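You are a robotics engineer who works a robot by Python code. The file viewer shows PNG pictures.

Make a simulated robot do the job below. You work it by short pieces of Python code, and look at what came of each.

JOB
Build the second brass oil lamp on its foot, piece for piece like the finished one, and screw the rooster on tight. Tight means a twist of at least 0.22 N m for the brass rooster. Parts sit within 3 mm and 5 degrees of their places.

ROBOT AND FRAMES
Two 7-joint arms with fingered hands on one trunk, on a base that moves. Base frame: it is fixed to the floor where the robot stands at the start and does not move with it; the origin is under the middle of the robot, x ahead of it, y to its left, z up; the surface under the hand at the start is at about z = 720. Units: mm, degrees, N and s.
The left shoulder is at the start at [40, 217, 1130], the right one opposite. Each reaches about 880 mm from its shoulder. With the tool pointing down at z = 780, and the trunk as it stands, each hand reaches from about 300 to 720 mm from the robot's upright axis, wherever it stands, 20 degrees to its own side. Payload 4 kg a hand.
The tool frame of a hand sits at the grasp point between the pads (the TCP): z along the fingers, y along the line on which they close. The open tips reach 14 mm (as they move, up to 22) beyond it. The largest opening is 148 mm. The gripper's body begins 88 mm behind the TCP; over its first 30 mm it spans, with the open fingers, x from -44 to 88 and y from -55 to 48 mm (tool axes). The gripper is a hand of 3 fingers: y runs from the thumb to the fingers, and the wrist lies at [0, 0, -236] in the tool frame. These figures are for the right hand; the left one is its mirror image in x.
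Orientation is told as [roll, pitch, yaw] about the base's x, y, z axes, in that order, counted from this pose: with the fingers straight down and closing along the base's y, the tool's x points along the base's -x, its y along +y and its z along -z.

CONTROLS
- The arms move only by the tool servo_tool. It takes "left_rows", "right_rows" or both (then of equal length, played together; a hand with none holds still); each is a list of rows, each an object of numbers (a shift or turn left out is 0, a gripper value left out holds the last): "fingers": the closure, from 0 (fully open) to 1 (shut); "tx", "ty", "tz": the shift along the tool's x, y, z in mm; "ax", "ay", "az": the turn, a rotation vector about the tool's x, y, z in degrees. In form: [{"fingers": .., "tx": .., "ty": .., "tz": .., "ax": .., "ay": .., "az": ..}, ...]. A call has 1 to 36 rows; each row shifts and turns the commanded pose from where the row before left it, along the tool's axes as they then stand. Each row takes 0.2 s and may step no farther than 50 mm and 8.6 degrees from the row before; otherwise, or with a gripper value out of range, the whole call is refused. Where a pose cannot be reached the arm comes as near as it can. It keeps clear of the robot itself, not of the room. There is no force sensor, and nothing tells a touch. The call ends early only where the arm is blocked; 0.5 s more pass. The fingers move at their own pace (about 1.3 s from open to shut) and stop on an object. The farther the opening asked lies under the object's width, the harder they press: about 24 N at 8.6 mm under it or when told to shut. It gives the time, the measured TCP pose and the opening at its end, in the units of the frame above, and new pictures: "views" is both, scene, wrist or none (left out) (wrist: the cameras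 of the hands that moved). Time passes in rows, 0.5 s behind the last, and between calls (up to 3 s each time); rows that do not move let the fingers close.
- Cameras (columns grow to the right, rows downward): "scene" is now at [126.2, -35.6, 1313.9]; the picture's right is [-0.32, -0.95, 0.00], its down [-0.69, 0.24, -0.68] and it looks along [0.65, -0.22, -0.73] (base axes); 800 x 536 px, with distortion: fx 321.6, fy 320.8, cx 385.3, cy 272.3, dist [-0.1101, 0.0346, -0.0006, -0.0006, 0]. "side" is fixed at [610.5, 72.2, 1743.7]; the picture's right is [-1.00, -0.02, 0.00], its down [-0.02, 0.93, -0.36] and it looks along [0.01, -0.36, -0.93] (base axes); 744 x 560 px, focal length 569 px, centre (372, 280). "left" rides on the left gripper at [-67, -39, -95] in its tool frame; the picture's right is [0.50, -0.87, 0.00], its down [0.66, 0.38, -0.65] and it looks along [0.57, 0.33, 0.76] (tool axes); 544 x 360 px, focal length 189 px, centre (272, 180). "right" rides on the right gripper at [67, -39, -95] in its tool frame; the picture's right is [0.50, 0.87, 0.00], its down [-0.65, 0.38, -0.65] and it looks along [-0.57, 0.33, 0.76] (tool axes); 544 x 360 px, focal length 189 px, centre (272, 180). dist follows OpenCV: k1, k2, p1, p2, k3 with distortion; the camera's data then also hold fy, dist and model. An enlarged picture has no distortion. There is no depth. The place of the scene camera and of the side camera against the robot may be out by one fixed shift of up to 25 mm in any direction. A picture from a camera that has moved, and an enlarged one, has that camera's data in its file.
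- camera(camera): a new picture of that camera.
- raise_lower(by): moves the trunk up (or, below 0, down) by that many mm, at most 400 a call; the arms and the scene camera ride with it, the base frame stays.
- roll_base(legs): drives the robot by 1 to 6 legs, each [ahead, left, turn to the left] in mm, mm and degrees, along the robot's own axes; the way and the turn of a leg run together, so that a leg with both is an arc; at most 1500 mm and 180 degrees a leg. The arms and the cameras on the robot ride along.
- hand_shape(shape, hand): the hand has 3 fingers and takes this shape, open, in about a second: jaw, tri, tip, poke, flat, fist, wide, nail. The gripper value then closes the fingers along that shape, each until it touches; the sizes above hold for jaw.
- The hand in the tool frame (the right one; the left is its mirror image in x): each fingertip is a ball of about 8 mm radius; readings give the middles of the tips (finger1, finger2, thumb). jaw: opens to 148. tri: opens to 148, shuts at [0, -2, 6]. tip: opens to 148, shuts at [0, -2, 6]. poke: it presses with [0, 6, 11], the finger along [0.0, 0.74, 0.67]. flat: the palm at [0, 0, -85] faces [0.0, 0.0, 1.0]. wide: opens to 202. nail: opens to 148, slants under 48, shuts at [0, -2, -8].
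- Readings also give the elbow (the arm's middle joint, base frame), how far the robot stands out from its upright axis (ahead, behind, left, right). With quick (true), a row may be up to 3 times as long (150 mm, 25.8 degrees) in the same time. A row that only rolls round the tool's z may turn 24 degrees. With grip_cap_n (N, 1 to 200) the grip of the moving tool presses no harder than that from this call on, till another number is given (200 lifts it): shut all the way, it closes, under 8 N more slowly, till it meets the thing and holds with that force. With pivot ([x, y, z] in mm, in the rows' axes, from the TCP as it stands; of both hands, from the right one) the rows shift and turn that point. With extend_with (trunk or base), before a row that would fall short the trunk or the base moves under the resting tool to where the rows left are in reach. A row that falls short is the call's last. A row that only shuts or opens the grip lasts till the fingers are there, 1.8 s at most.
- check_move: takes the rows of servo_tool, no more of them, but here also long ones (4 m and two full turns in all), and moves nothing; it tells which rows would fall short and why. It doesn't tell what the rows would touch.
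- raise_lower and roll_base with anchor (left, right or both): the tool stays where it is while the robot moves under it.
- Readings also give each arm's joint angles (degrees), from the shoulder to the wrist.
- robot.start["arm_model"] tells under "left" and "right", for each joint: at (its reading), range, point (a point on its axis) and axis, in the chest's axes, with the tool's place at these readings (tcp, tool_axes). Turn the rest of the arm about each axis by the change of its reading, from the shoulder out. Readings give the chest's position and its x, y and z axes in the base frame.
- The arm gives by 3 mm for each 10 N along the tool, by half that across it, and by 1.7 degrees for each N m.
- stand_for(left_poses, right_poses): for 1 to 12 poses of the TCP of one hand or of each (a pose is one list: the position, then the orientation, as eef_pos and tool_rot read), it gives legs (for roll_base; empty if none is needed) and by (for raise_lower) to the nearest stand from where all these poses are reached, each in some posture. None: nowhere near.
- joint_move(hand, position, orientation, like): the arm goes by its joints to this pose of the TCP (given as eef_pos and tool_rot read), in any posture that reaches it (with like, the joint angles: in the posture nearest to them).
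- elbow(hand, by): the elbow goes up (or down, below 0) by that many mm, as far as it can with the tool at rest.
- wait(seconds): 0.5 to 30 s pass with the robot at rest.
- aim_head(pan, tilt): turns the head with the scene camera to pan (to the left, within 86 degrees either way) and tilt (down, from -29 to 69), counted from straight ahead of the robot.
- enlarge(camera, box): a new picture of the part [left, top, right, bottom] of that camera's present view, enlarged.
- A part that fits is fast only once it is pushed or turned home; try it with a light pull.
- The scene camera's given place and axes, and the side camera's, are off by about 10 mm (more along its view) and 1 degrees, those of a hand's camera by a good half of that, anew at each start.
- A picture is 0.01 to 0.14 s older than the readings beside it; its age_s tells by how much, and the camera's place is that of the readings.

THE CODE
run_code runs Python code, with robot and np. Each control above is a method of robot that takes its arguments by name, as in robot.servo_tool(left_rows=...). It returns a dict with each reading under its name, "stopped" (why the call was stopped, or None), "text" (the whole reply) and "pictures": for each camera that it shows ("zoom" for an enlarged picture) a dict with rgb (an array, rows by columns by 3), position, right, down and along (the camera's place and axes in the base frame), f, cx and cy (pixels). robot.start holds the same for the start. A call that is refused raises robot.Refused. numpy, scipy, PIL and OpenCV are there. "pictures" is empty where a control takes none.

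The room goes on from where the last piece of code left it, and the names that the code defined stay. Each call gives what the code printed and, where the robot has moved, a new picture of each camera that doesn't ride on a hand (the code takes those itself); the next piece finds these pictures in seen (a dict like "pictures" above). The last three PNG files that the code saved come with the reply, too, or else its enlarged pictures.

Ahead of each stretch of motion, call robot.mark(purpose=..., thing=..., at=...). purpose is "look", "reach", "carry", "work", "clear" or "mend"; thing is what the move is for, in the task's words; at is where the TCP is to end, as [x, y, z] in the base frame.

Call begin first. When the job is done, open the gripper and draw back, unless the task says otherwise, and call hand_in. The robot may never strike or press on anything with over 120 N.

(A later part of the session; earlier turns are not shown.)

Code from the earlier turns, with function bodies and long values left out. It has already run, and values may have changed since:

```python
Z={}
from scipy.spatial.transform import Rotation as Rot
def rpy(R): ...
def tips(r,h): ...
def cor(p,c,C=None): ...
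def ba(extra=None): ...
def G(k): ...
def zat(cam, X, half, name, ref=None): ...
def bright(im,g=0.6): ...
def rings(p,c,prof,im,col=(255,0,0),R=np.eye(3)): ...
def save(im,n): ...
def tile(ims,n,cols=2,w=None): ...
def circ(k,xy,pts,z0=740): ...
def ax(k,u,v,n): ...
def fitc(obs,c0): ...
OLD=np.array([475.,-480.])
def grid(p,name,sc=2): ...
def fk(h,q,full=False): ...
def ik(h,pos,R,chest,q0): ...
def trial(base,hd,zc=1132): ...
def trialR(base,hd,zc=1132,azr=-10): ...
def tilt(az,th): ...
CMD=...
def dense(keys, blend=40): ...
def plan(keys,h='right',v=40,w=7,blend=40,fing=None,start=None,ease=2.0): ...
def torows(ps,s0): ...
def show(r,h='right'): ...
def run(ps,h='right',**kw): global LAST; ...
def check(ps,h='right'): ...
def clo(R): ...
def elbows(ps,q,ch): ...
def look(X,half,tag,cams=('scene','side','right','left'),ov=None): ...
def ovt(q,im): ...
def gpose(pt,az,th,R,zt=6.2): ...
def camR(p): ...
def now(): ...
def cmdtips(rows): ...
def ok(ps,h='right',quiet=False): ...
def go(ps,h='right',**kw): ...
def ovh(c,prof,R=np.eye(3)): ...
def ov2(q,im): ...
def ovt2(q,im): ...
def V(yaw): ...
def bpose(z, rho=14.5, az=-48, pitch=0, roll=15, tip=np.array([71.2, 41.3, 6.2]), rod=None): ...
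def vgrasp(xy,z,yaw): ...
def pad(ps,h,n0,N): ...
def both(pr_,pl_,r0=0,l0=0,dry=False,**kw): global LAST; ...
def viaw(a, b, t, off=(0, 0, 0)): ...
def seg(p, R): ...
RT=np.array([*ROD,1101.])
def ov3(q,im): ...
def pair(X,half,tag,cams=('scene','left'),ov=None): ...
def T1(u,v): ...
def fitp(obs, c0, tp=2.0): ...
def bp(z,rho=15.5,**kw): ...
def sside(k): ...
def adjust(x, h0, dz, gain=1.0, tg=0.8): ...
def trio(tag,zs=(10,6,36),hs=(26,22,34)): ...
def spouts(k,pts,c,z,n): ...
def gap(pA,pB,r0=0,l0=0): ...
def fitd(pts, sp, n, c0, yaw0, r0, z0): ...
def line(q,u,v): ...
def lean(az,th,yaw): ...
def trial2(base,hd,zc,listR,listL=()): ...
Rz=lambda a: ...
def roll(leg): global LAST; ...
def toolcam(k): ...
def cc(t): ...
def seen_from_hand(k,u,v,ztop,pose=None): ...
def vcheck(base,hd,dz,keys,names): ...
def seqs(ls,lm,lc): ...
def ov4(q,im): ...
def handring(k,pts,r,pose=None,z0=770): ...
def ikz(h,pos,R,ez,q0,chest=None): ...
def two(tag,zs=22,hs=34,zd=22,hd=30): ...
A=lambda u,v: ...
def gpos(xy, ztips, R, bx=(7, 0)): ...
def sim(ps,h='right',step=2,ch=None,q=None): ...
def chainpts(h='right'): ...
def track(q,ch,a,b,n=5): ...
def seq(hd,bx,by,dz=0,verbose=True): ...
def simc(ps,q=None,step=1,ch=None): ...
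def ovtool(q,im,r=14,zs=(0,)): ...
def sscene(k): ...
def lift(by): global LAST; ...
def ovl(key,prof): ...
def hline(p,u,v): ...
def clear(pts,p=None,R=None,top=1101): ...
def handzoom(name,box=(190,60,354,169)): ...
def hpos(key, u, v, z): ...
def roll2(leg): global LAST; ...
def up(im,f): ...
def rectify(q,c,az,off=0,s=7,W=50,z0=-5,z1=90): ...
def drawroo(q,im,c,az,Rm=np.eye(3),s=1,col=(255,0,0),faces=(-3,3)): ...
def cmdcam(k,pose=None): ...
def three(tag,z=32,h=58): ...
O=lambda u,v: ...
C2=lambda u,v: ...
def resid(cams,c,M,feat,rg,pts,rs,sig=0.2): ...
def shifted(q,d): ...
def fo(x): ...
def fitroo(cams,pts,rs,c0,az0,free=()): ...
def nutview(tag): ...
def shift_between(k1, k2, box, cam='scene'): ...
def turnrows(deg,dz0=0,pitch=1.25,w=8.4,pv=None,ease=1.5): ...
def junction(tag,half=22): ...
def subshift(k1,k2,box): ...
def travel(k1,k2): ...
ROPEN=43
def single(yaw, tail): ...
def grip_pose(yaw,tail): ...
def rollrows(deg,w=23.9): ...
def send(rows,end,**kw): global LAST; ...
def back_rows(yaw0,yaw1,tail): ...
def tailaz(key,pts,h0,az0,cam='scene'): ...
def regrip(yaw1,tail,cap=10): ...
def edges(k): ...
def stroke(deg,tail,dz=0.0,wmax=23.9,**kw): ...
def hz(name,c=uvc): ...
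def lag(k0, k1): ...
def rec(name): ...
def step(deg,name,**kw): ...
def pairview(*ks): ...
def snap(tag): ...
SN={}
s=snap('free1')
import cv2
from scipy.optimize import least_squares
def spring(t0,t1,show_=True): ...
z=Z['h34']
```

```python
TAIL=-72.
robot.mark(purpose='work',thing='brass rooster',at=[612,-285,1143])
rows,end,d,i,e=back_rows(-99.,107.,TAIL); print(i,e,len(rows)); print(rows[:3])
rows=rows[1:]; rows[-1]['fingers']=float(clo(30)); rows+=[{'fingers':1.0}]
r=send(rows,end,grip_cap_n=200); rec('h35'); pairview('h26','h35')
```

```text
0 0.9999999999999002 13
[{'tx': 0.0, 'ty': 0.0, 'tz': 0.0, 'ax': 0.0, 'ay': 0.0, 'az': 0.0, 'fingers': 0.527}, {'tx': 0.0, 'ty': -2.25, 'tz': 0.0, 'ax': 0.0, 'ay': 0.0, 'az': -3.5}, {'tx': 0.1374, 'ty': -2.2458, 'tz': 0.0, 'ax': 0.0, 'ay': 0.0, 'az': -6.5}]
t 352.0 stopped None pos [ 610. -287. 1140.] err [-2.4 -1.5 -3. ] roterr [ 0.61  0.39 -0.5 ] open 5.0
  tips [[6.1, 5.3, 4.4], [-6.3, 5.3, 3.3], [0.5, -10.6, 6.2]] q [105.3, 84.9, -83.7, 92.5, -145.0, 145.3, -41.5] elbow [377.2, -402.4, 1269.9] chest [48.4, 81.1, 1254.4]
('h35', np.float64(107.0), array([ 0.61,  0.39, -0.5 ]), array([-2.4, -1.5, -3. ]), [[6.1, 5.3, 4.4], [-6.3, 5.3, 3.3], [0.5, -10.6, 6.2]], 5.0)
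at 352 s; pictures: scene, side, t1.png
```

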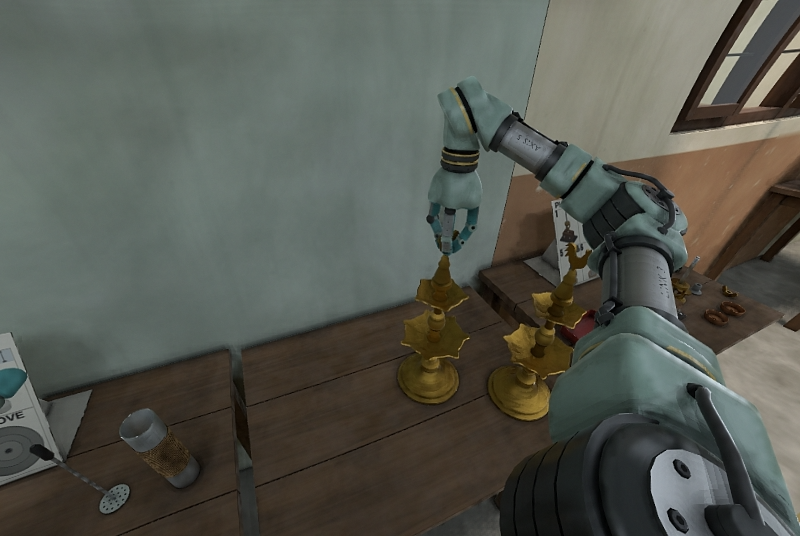

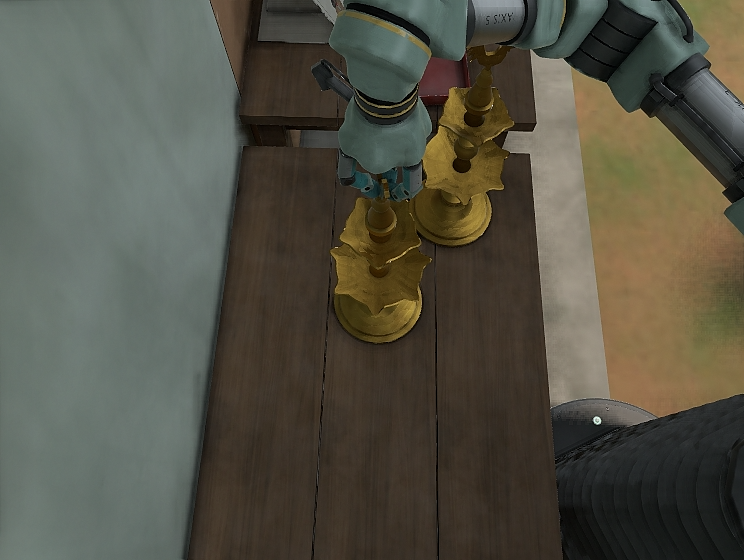

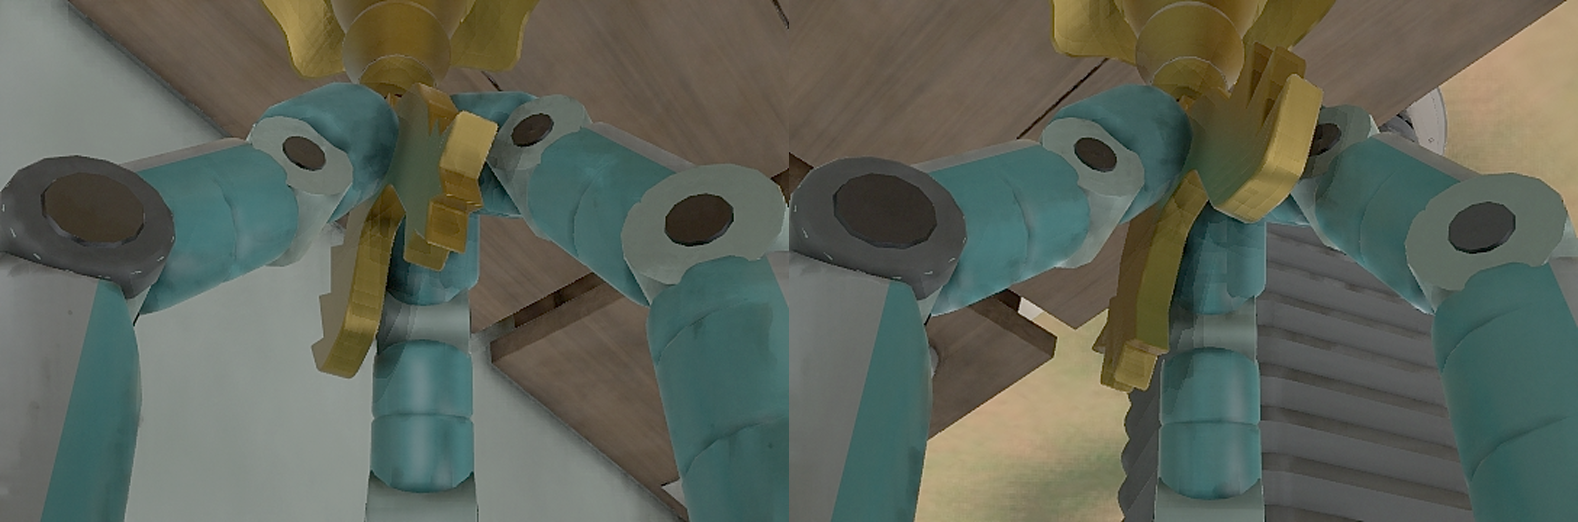

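```python
r=step(45,'h36'); pairview('h35','h36')
```

```text
t 354.2 stopped None pos [ 610.7 -282.7 1138.3] err [-2.  -0.6 -4.7] roterr [ 0.58 -0.19  0.2 ] open 4.5
  tips [[7.7, 2.0, 5.0], [-2.2, 7.1, 3.5], [0.6, -12.4, 6.4]] q [99.8, 84.8, -77.6, 93.2, -145.6, 145.5, 3.4] elbow [377.0, -399.8, 1267.9] chest [47.6, 81.3, 1254.5]
('h36', np.float64(62.0), array([ 0.58, -0.19,  0.2 ]), array([-2. , -0.6, -4.7]), [[7.7, 2.0, 5.0], [-2.2, 7.1, 3.5], [0.6, -12.4, 6.4]], 4.5)
at 354 s; pictures: scene, side, t1.png
```

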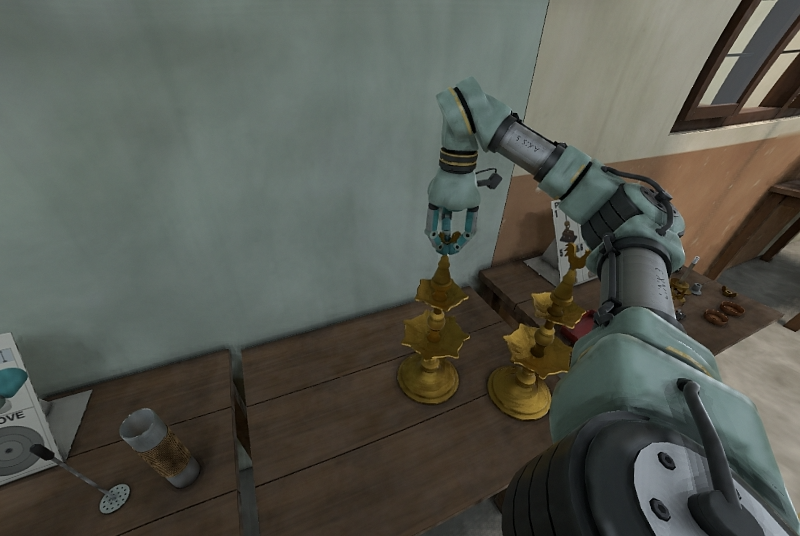

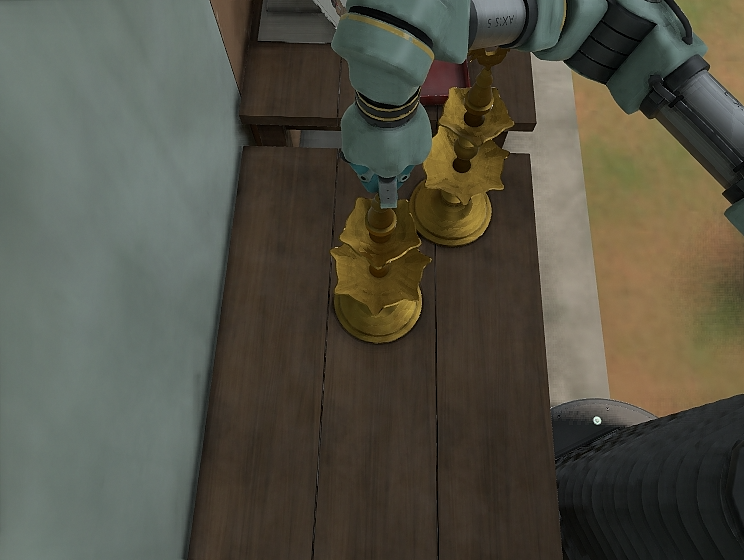

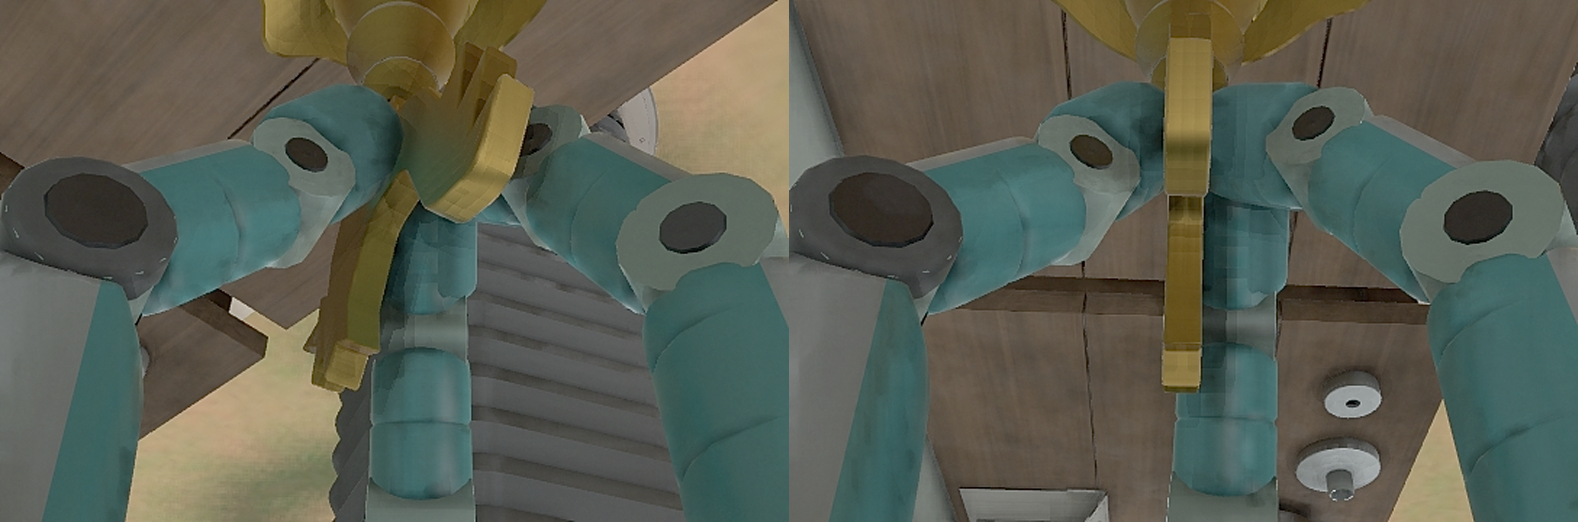

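```python
r=step(25,'h37'); pairview('h36','h37')
```

```text
t 355.7 stopped None pos [ 612.9 -280.9 1139.3] err [-1.1 -0.3 -3.7] roterr [0.22 0.04 0.5 ] open 5.0
  tips [[7.3, 1.3, 4.5], [-2.2, 7.1, 3.5], [0.6, -12.4, 6.4]] q [96.9, 84.5, -74.4, 93.2, -146.7, 146.5, 27.6] elbow [380.5, -402.8, 1264.6] chest [48.4, 81.1, 1254.4]
('h37', np.float64(37.0), array([0.22, 0.04, 0.5 ]), array([-1.1, -0.3, -3.7]), [[7.3, 1.3, 4.5], [-2.2, 7.1, 3.5], [0.6, -12.4, 6.4]], 5.0)
at 356 s; pictures: scene, side, t1.png
```

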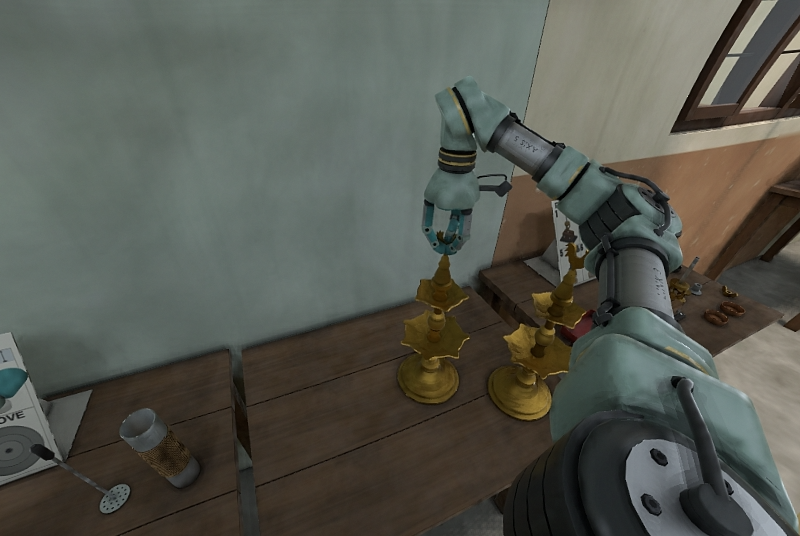

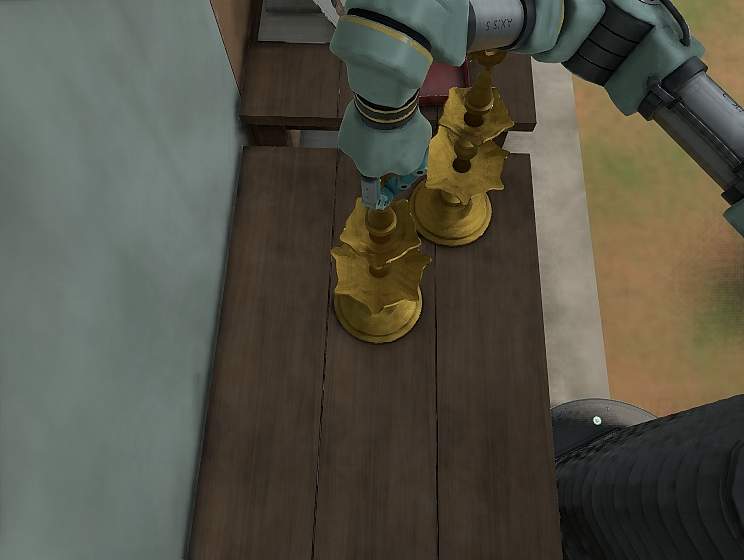

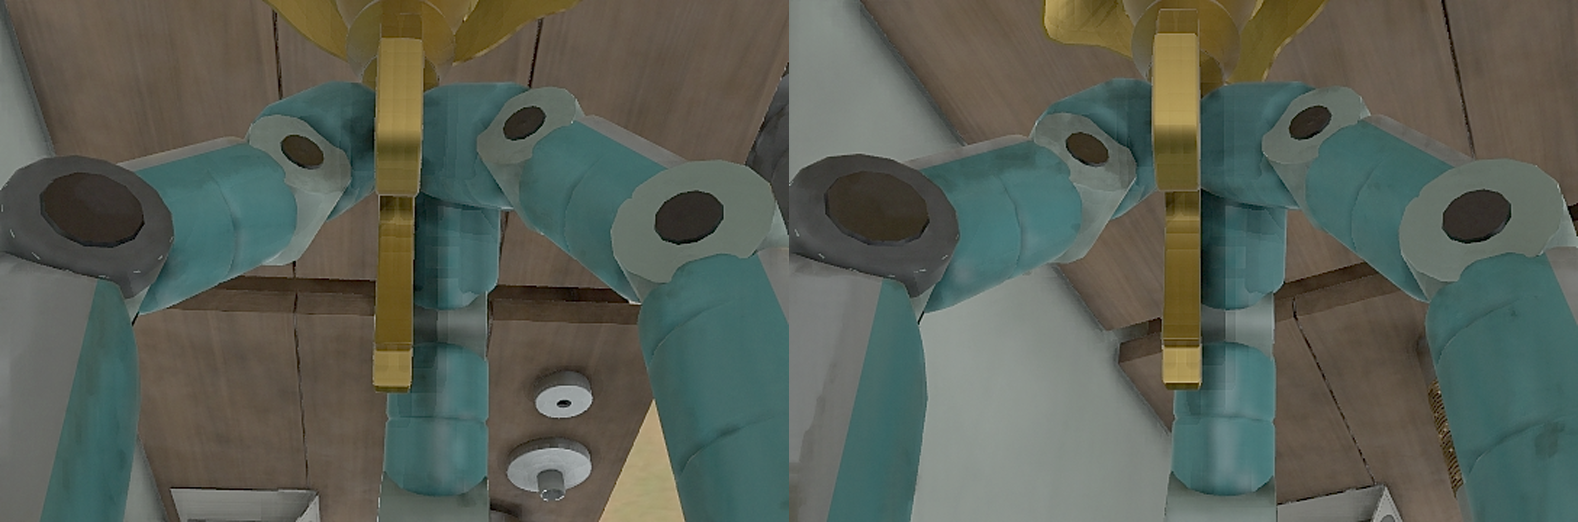

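```python
a=Z['pre30_side']; b=zat('side',np.array([RT[0],RT[1],850.]),130,'post37_side')
d=np.abs(a['rgb'].astype(int)-b['rgb'].astype(int)).sum(2); d=np.clip(d*3,0,255).astype(np.uint8)
tile([a['rgb'][:,100:650],b['rgb'][:,100:650],np.dstack([d]*3)[:,100:650]],'t1.png')
s=snap('load2'); save(up(s['full']['rgb'],2.5),'a.png')
```

```text
at 356 s; pictures: t1.png, a.png
```

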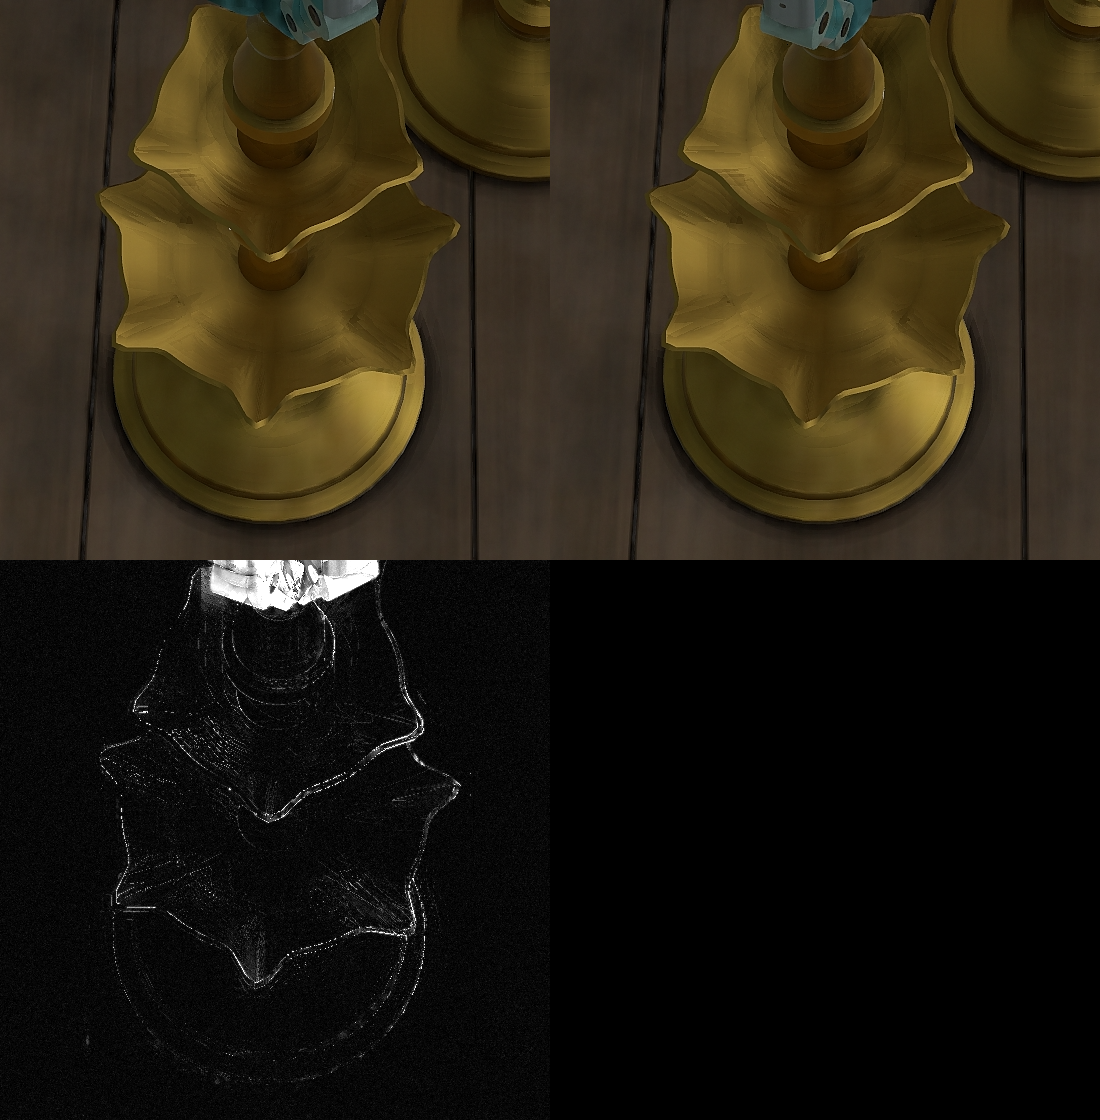

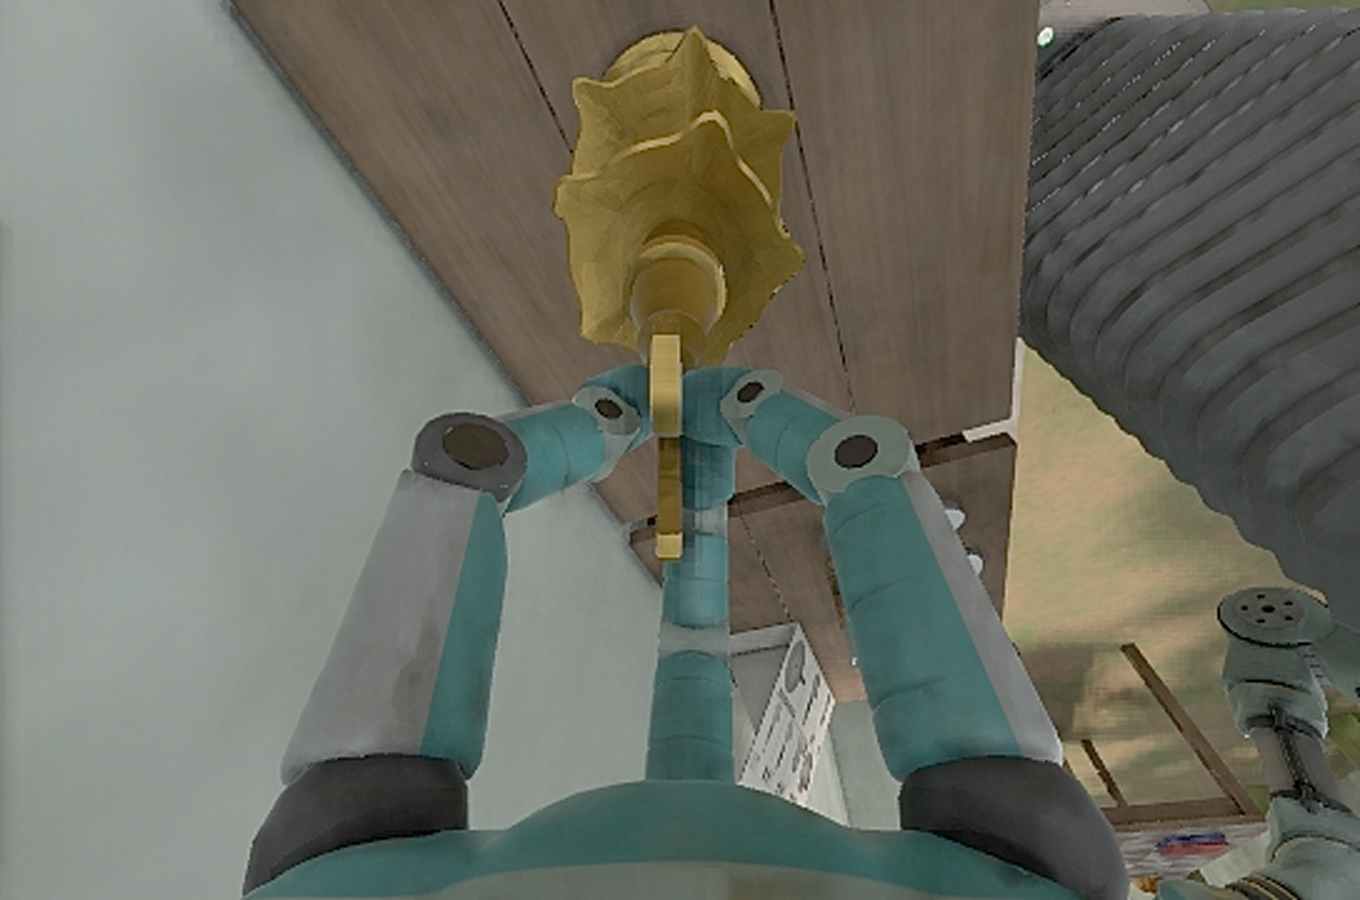

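```python
r=step(15,'h38'); pairview('h37','h38')
s=snap('load3')
```

```text
t 356.9 stopped None pos [ 614.9 -282.  1138.9] err [-0.1 -2.  -4.1] roterr [ 0.04 -0.09  0.7 ] open 5.1
  tips [[7.3, 1.3, 4.5], [-2.2, 7.1, 3.5], [0.4, -12.8, 5.6]] q [95.1, 84.1, -72.4, 93.1, -147.6, 147.0, 42.0] elbow [382.2, -399.3, 1265.7] chest [48.3, 81.0, 1254.4]
('h38', np.float64(22.0), array([ 0.04, -0.09,  0.7 ]), array([-0.1, -2. , -4.1]), [[7.3, 1.3, 4.5], [-2.2, 7.1, 3.5], [0.4, -12.8, 5.6]], 5.1)
at 357 s; pictures: scene, side, t1.png
```

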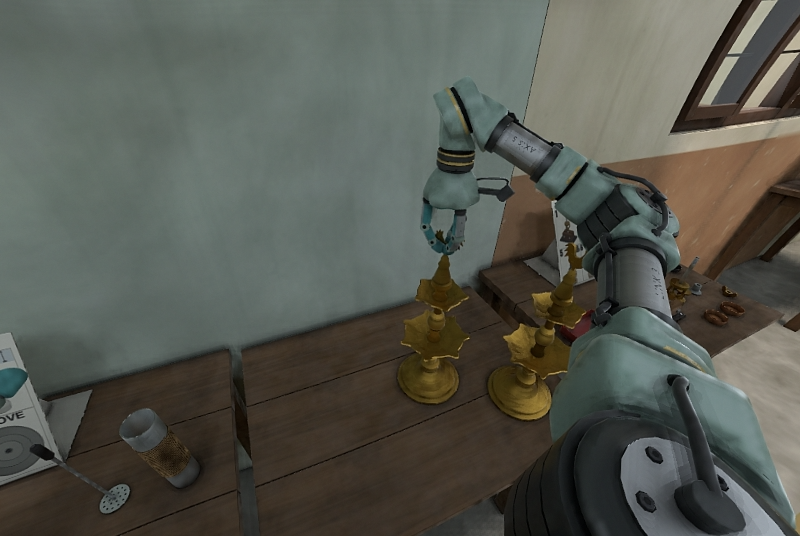

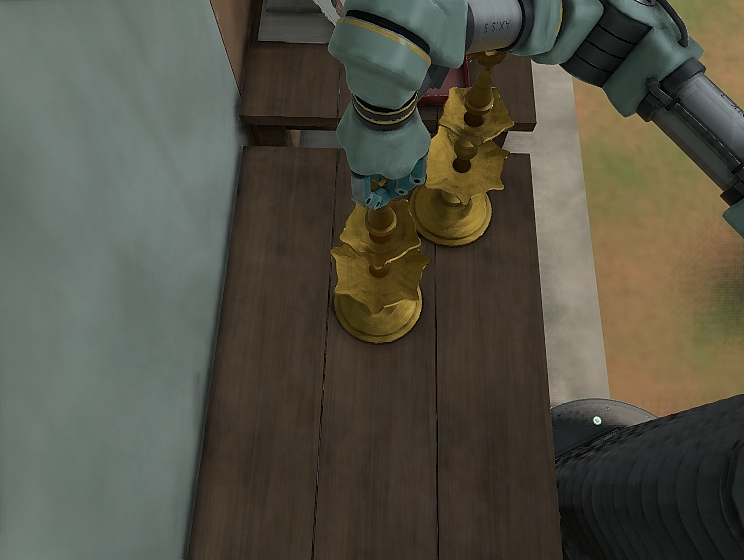

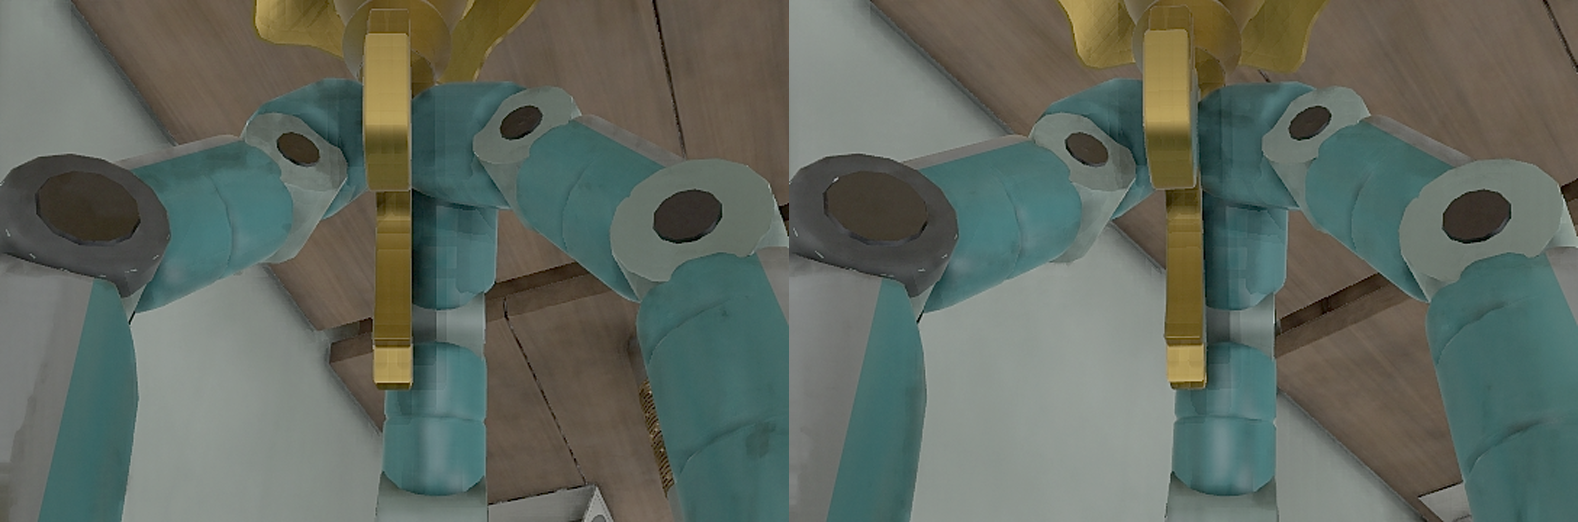

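```python
robot.mark(purpose='clear',thing='brass rooster',at=[615,-280,1143])
r=send([{'fingers':float(clo(ROPEN))}],CMD['right'])
s=snap('free3'); hz('h39')
x=spring('load3','free3')
save(up(s['full']['rgb'],2.5),'b.png')
```

```text
t 359.3 stopped None pos [ 614.8 -282.1 1139.6] err [-0.2 -2.1 -3.4] roterr [ 0.74  0.3  -0.2 ] open 69.7
  tips [[37.0, 20.8, 6.1], [-37.3, 22.2, 6.4], [0.4, -42.0, 5.7]] q [95.2, 84.0, -72.4, 92.2, -147.5, 147.3, 42.1] elbow [379.8, -398.9, 1267.4] chest [48.3, 80.9, 1254.4]
n 18 inl 14 rot deg [ 0.513  0.423 -0.928] shift mm [ 1.66 -0.83  0.72] twist N m 0.546
at 359 s; pictures: scene, side, a.png, b.png
```

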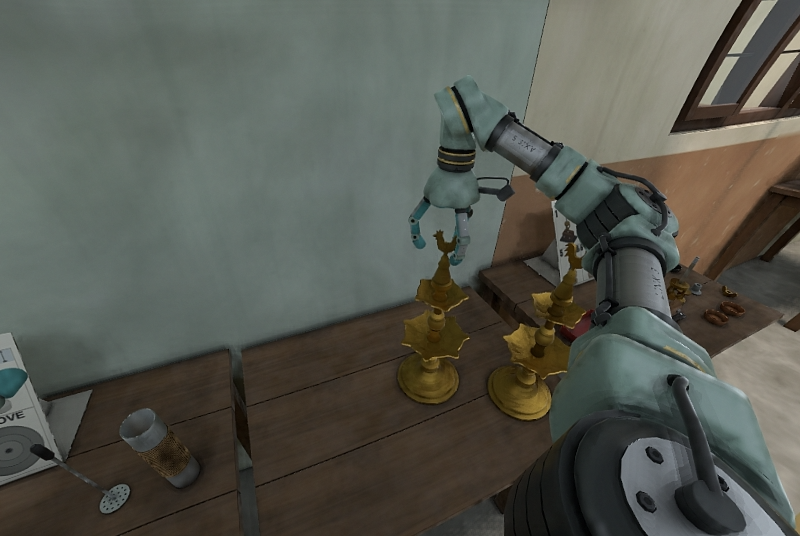

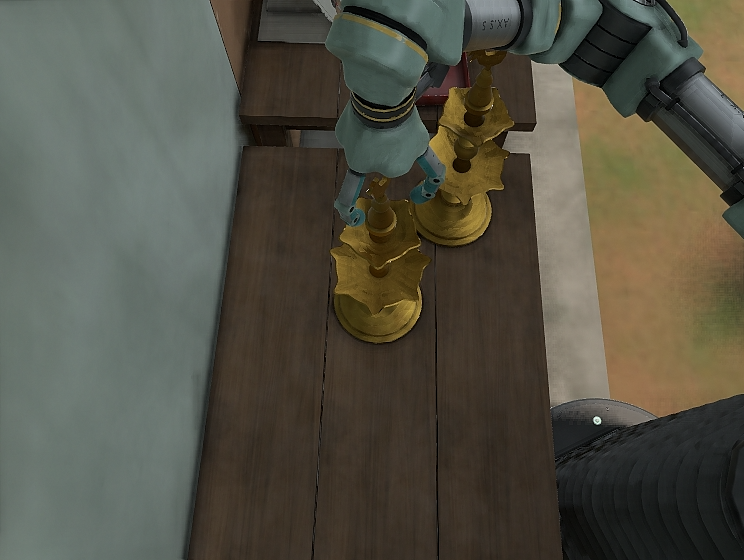

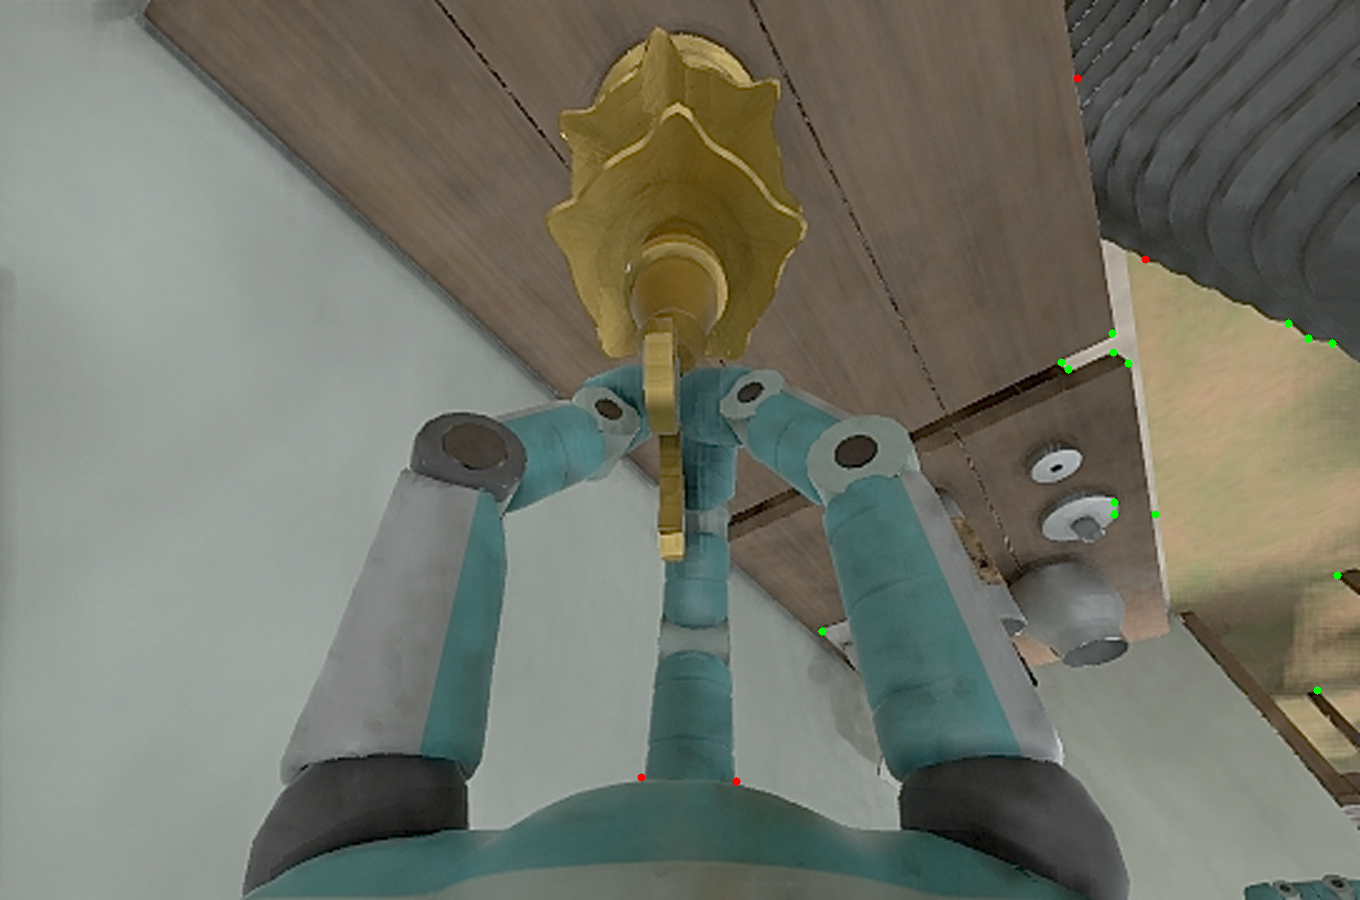

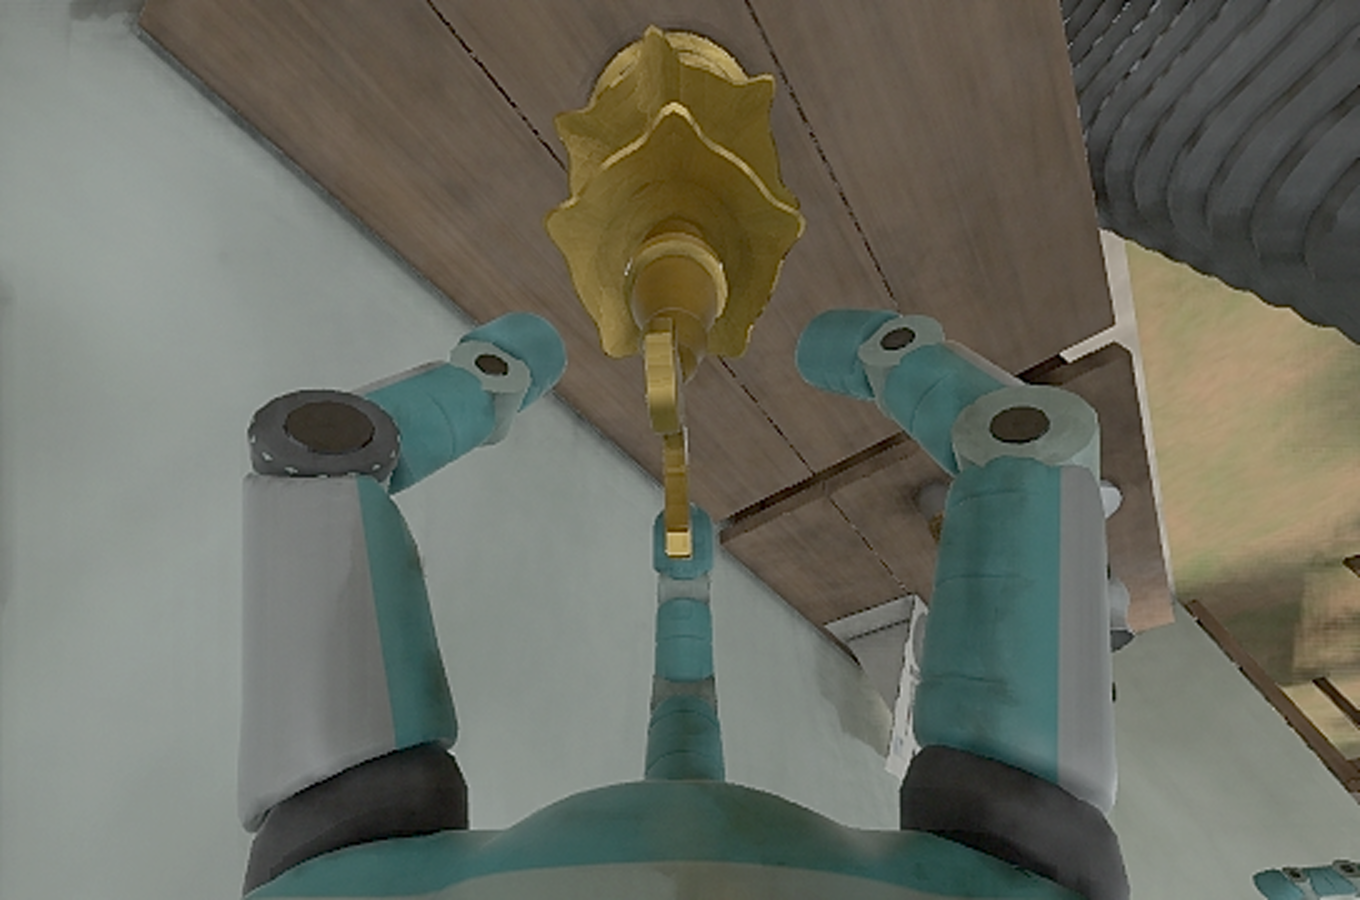

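```python
p,R=CMD['right']
keys=[(np.array([p[0],p[1],1215.]),R),(np.array([530,-130,1215.]),V(35))]
ps=plan(keys,v=30,w=6,blend=18)
print(len(ps),[q[0].round(0).tolist() for q in ps])
simc(ps); print(ok(ps))
```

```text
10 [[615.0, -280.0, 1150.0], [615.0, -280.0, 1173.0], [615.0, -280.0, 1202.0], [603.0, -259.0, 1215.0], [589.0, -233.0, 1215.0], [574.0, -208.0, 1215.0], [559.0, -182.0, 1215.0], [545.0, -156.0, 1215.0], [534.0, -136.0, 1215.0], [530.0, -130.0, 1215.0]]
rod [209 219 242 252 249 245 239 231 224 222 222] 
old 51 err 0 q [ 117.   72.  -83.  113. -134.  156.   60.] elb [ 426. -354. 1320.]
every row is in reach
True
at 359 s; pictures: scene, side
```

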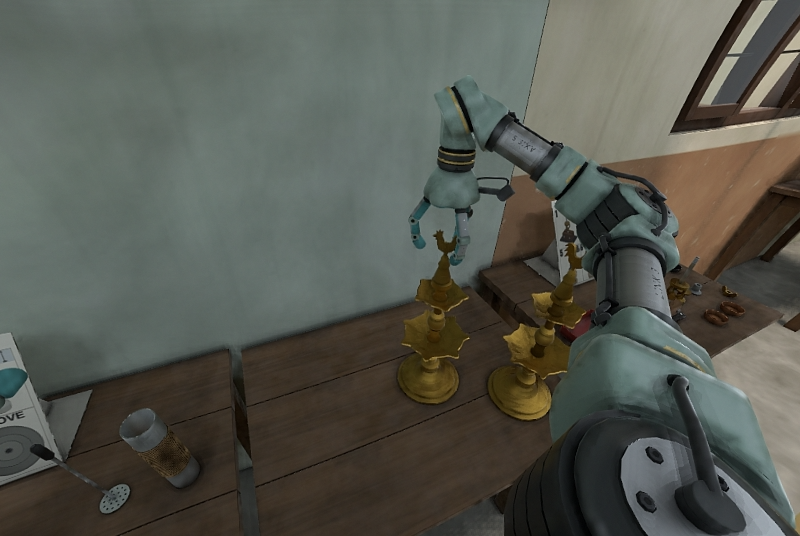

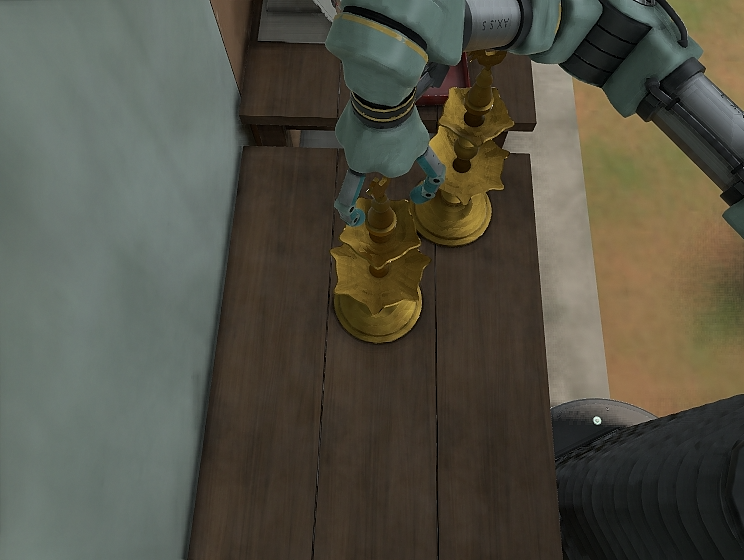

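```python
robot.mark(purpose='clear',thing='brass rooster',at=[530,-130,1215])
r=go(ps,views='none')
a=zat('scene',np.array([RT[0],RT[1],950.]),260,'fin_new'); b=zat('scene',np.array([OLD[0],OLD[1],950.]),260,'fin_old')
tile([up(bright(a['rgb'][:,220:580]),2),up(bright(b['rgb'][:,220:580]),2)],'t1.png')
```

```text
t 361.8 stopped None pos [ 531.8 -132.  1214. ] err [ 1.8 -2.  -1. ] roterr [ 0.44  0.42 -0.6 ] open 69.5
  tips [[37.0, 20.8, 6.1], [-37.3, 22.2, 6.4], [0.4, -42.0, 5.7]] q [133.1, 71.6, -101.8, 112.4, -122.7, 144.6, 66.9] elbow [410.9, -359.7, 1335.6] chest [47.6, 81.0, 1243.9]
at 362 s; pictures: scene, side, t1.png
```

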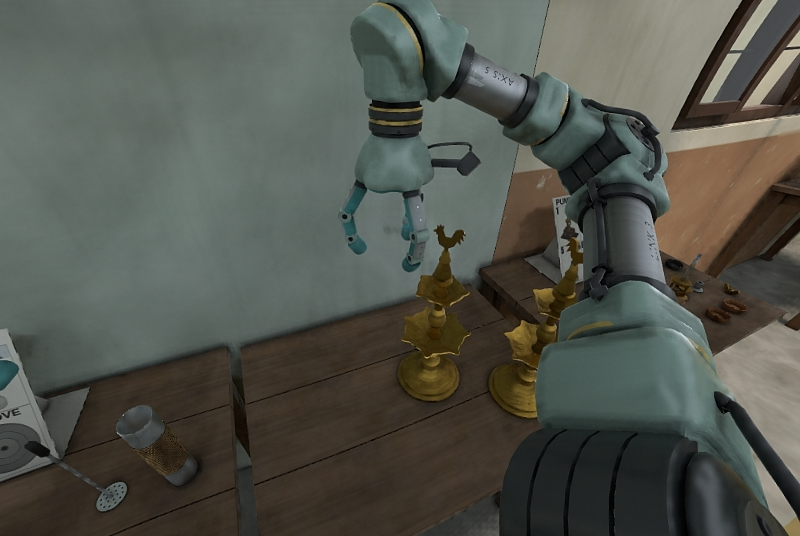

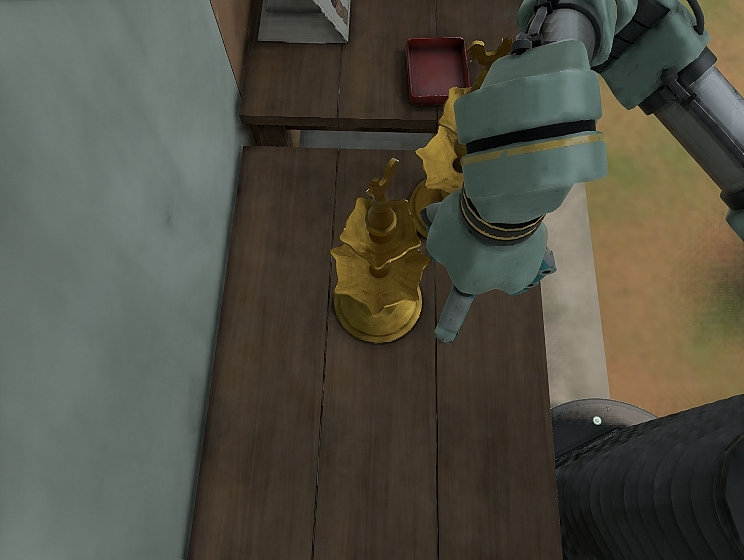

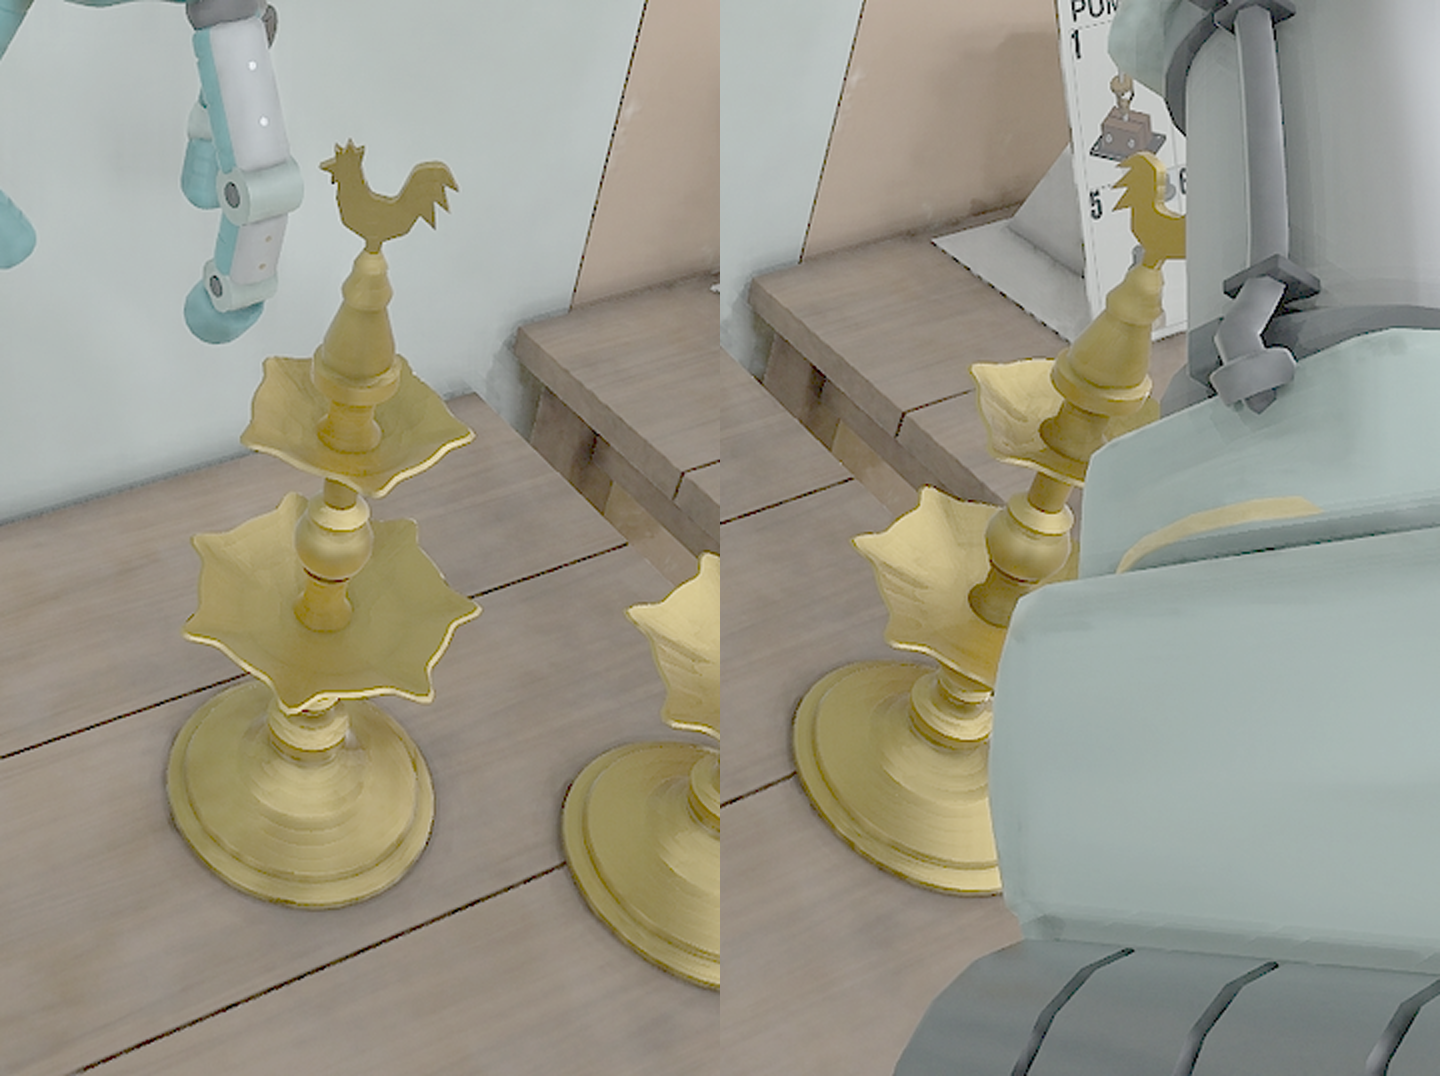

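```python
a=zat('scene',np.array([RT[0],RT[1],1085.]),75,'fin_top'); b=zat('scene',np.array([OLD[0],OLD[1],1085.]),75,'fin_top_old')
c=zat('scene',np.array([RT[0],RT[1],950.]),75,'fin_mid'); d=zat('scene',np.array([RT[0],RT[1],800.]),90,'fin_low')
tile([up(bright(k['rgb'][:,180:620]),1.3) for k in (a,b,c,d)],'t1.png')
f=robot.camera(camera='right')['pictures']['right']; save(up(f['rgb'],2.5),'a.png')
```

```text
at 362 s; pictures: t1.png, a.png
```

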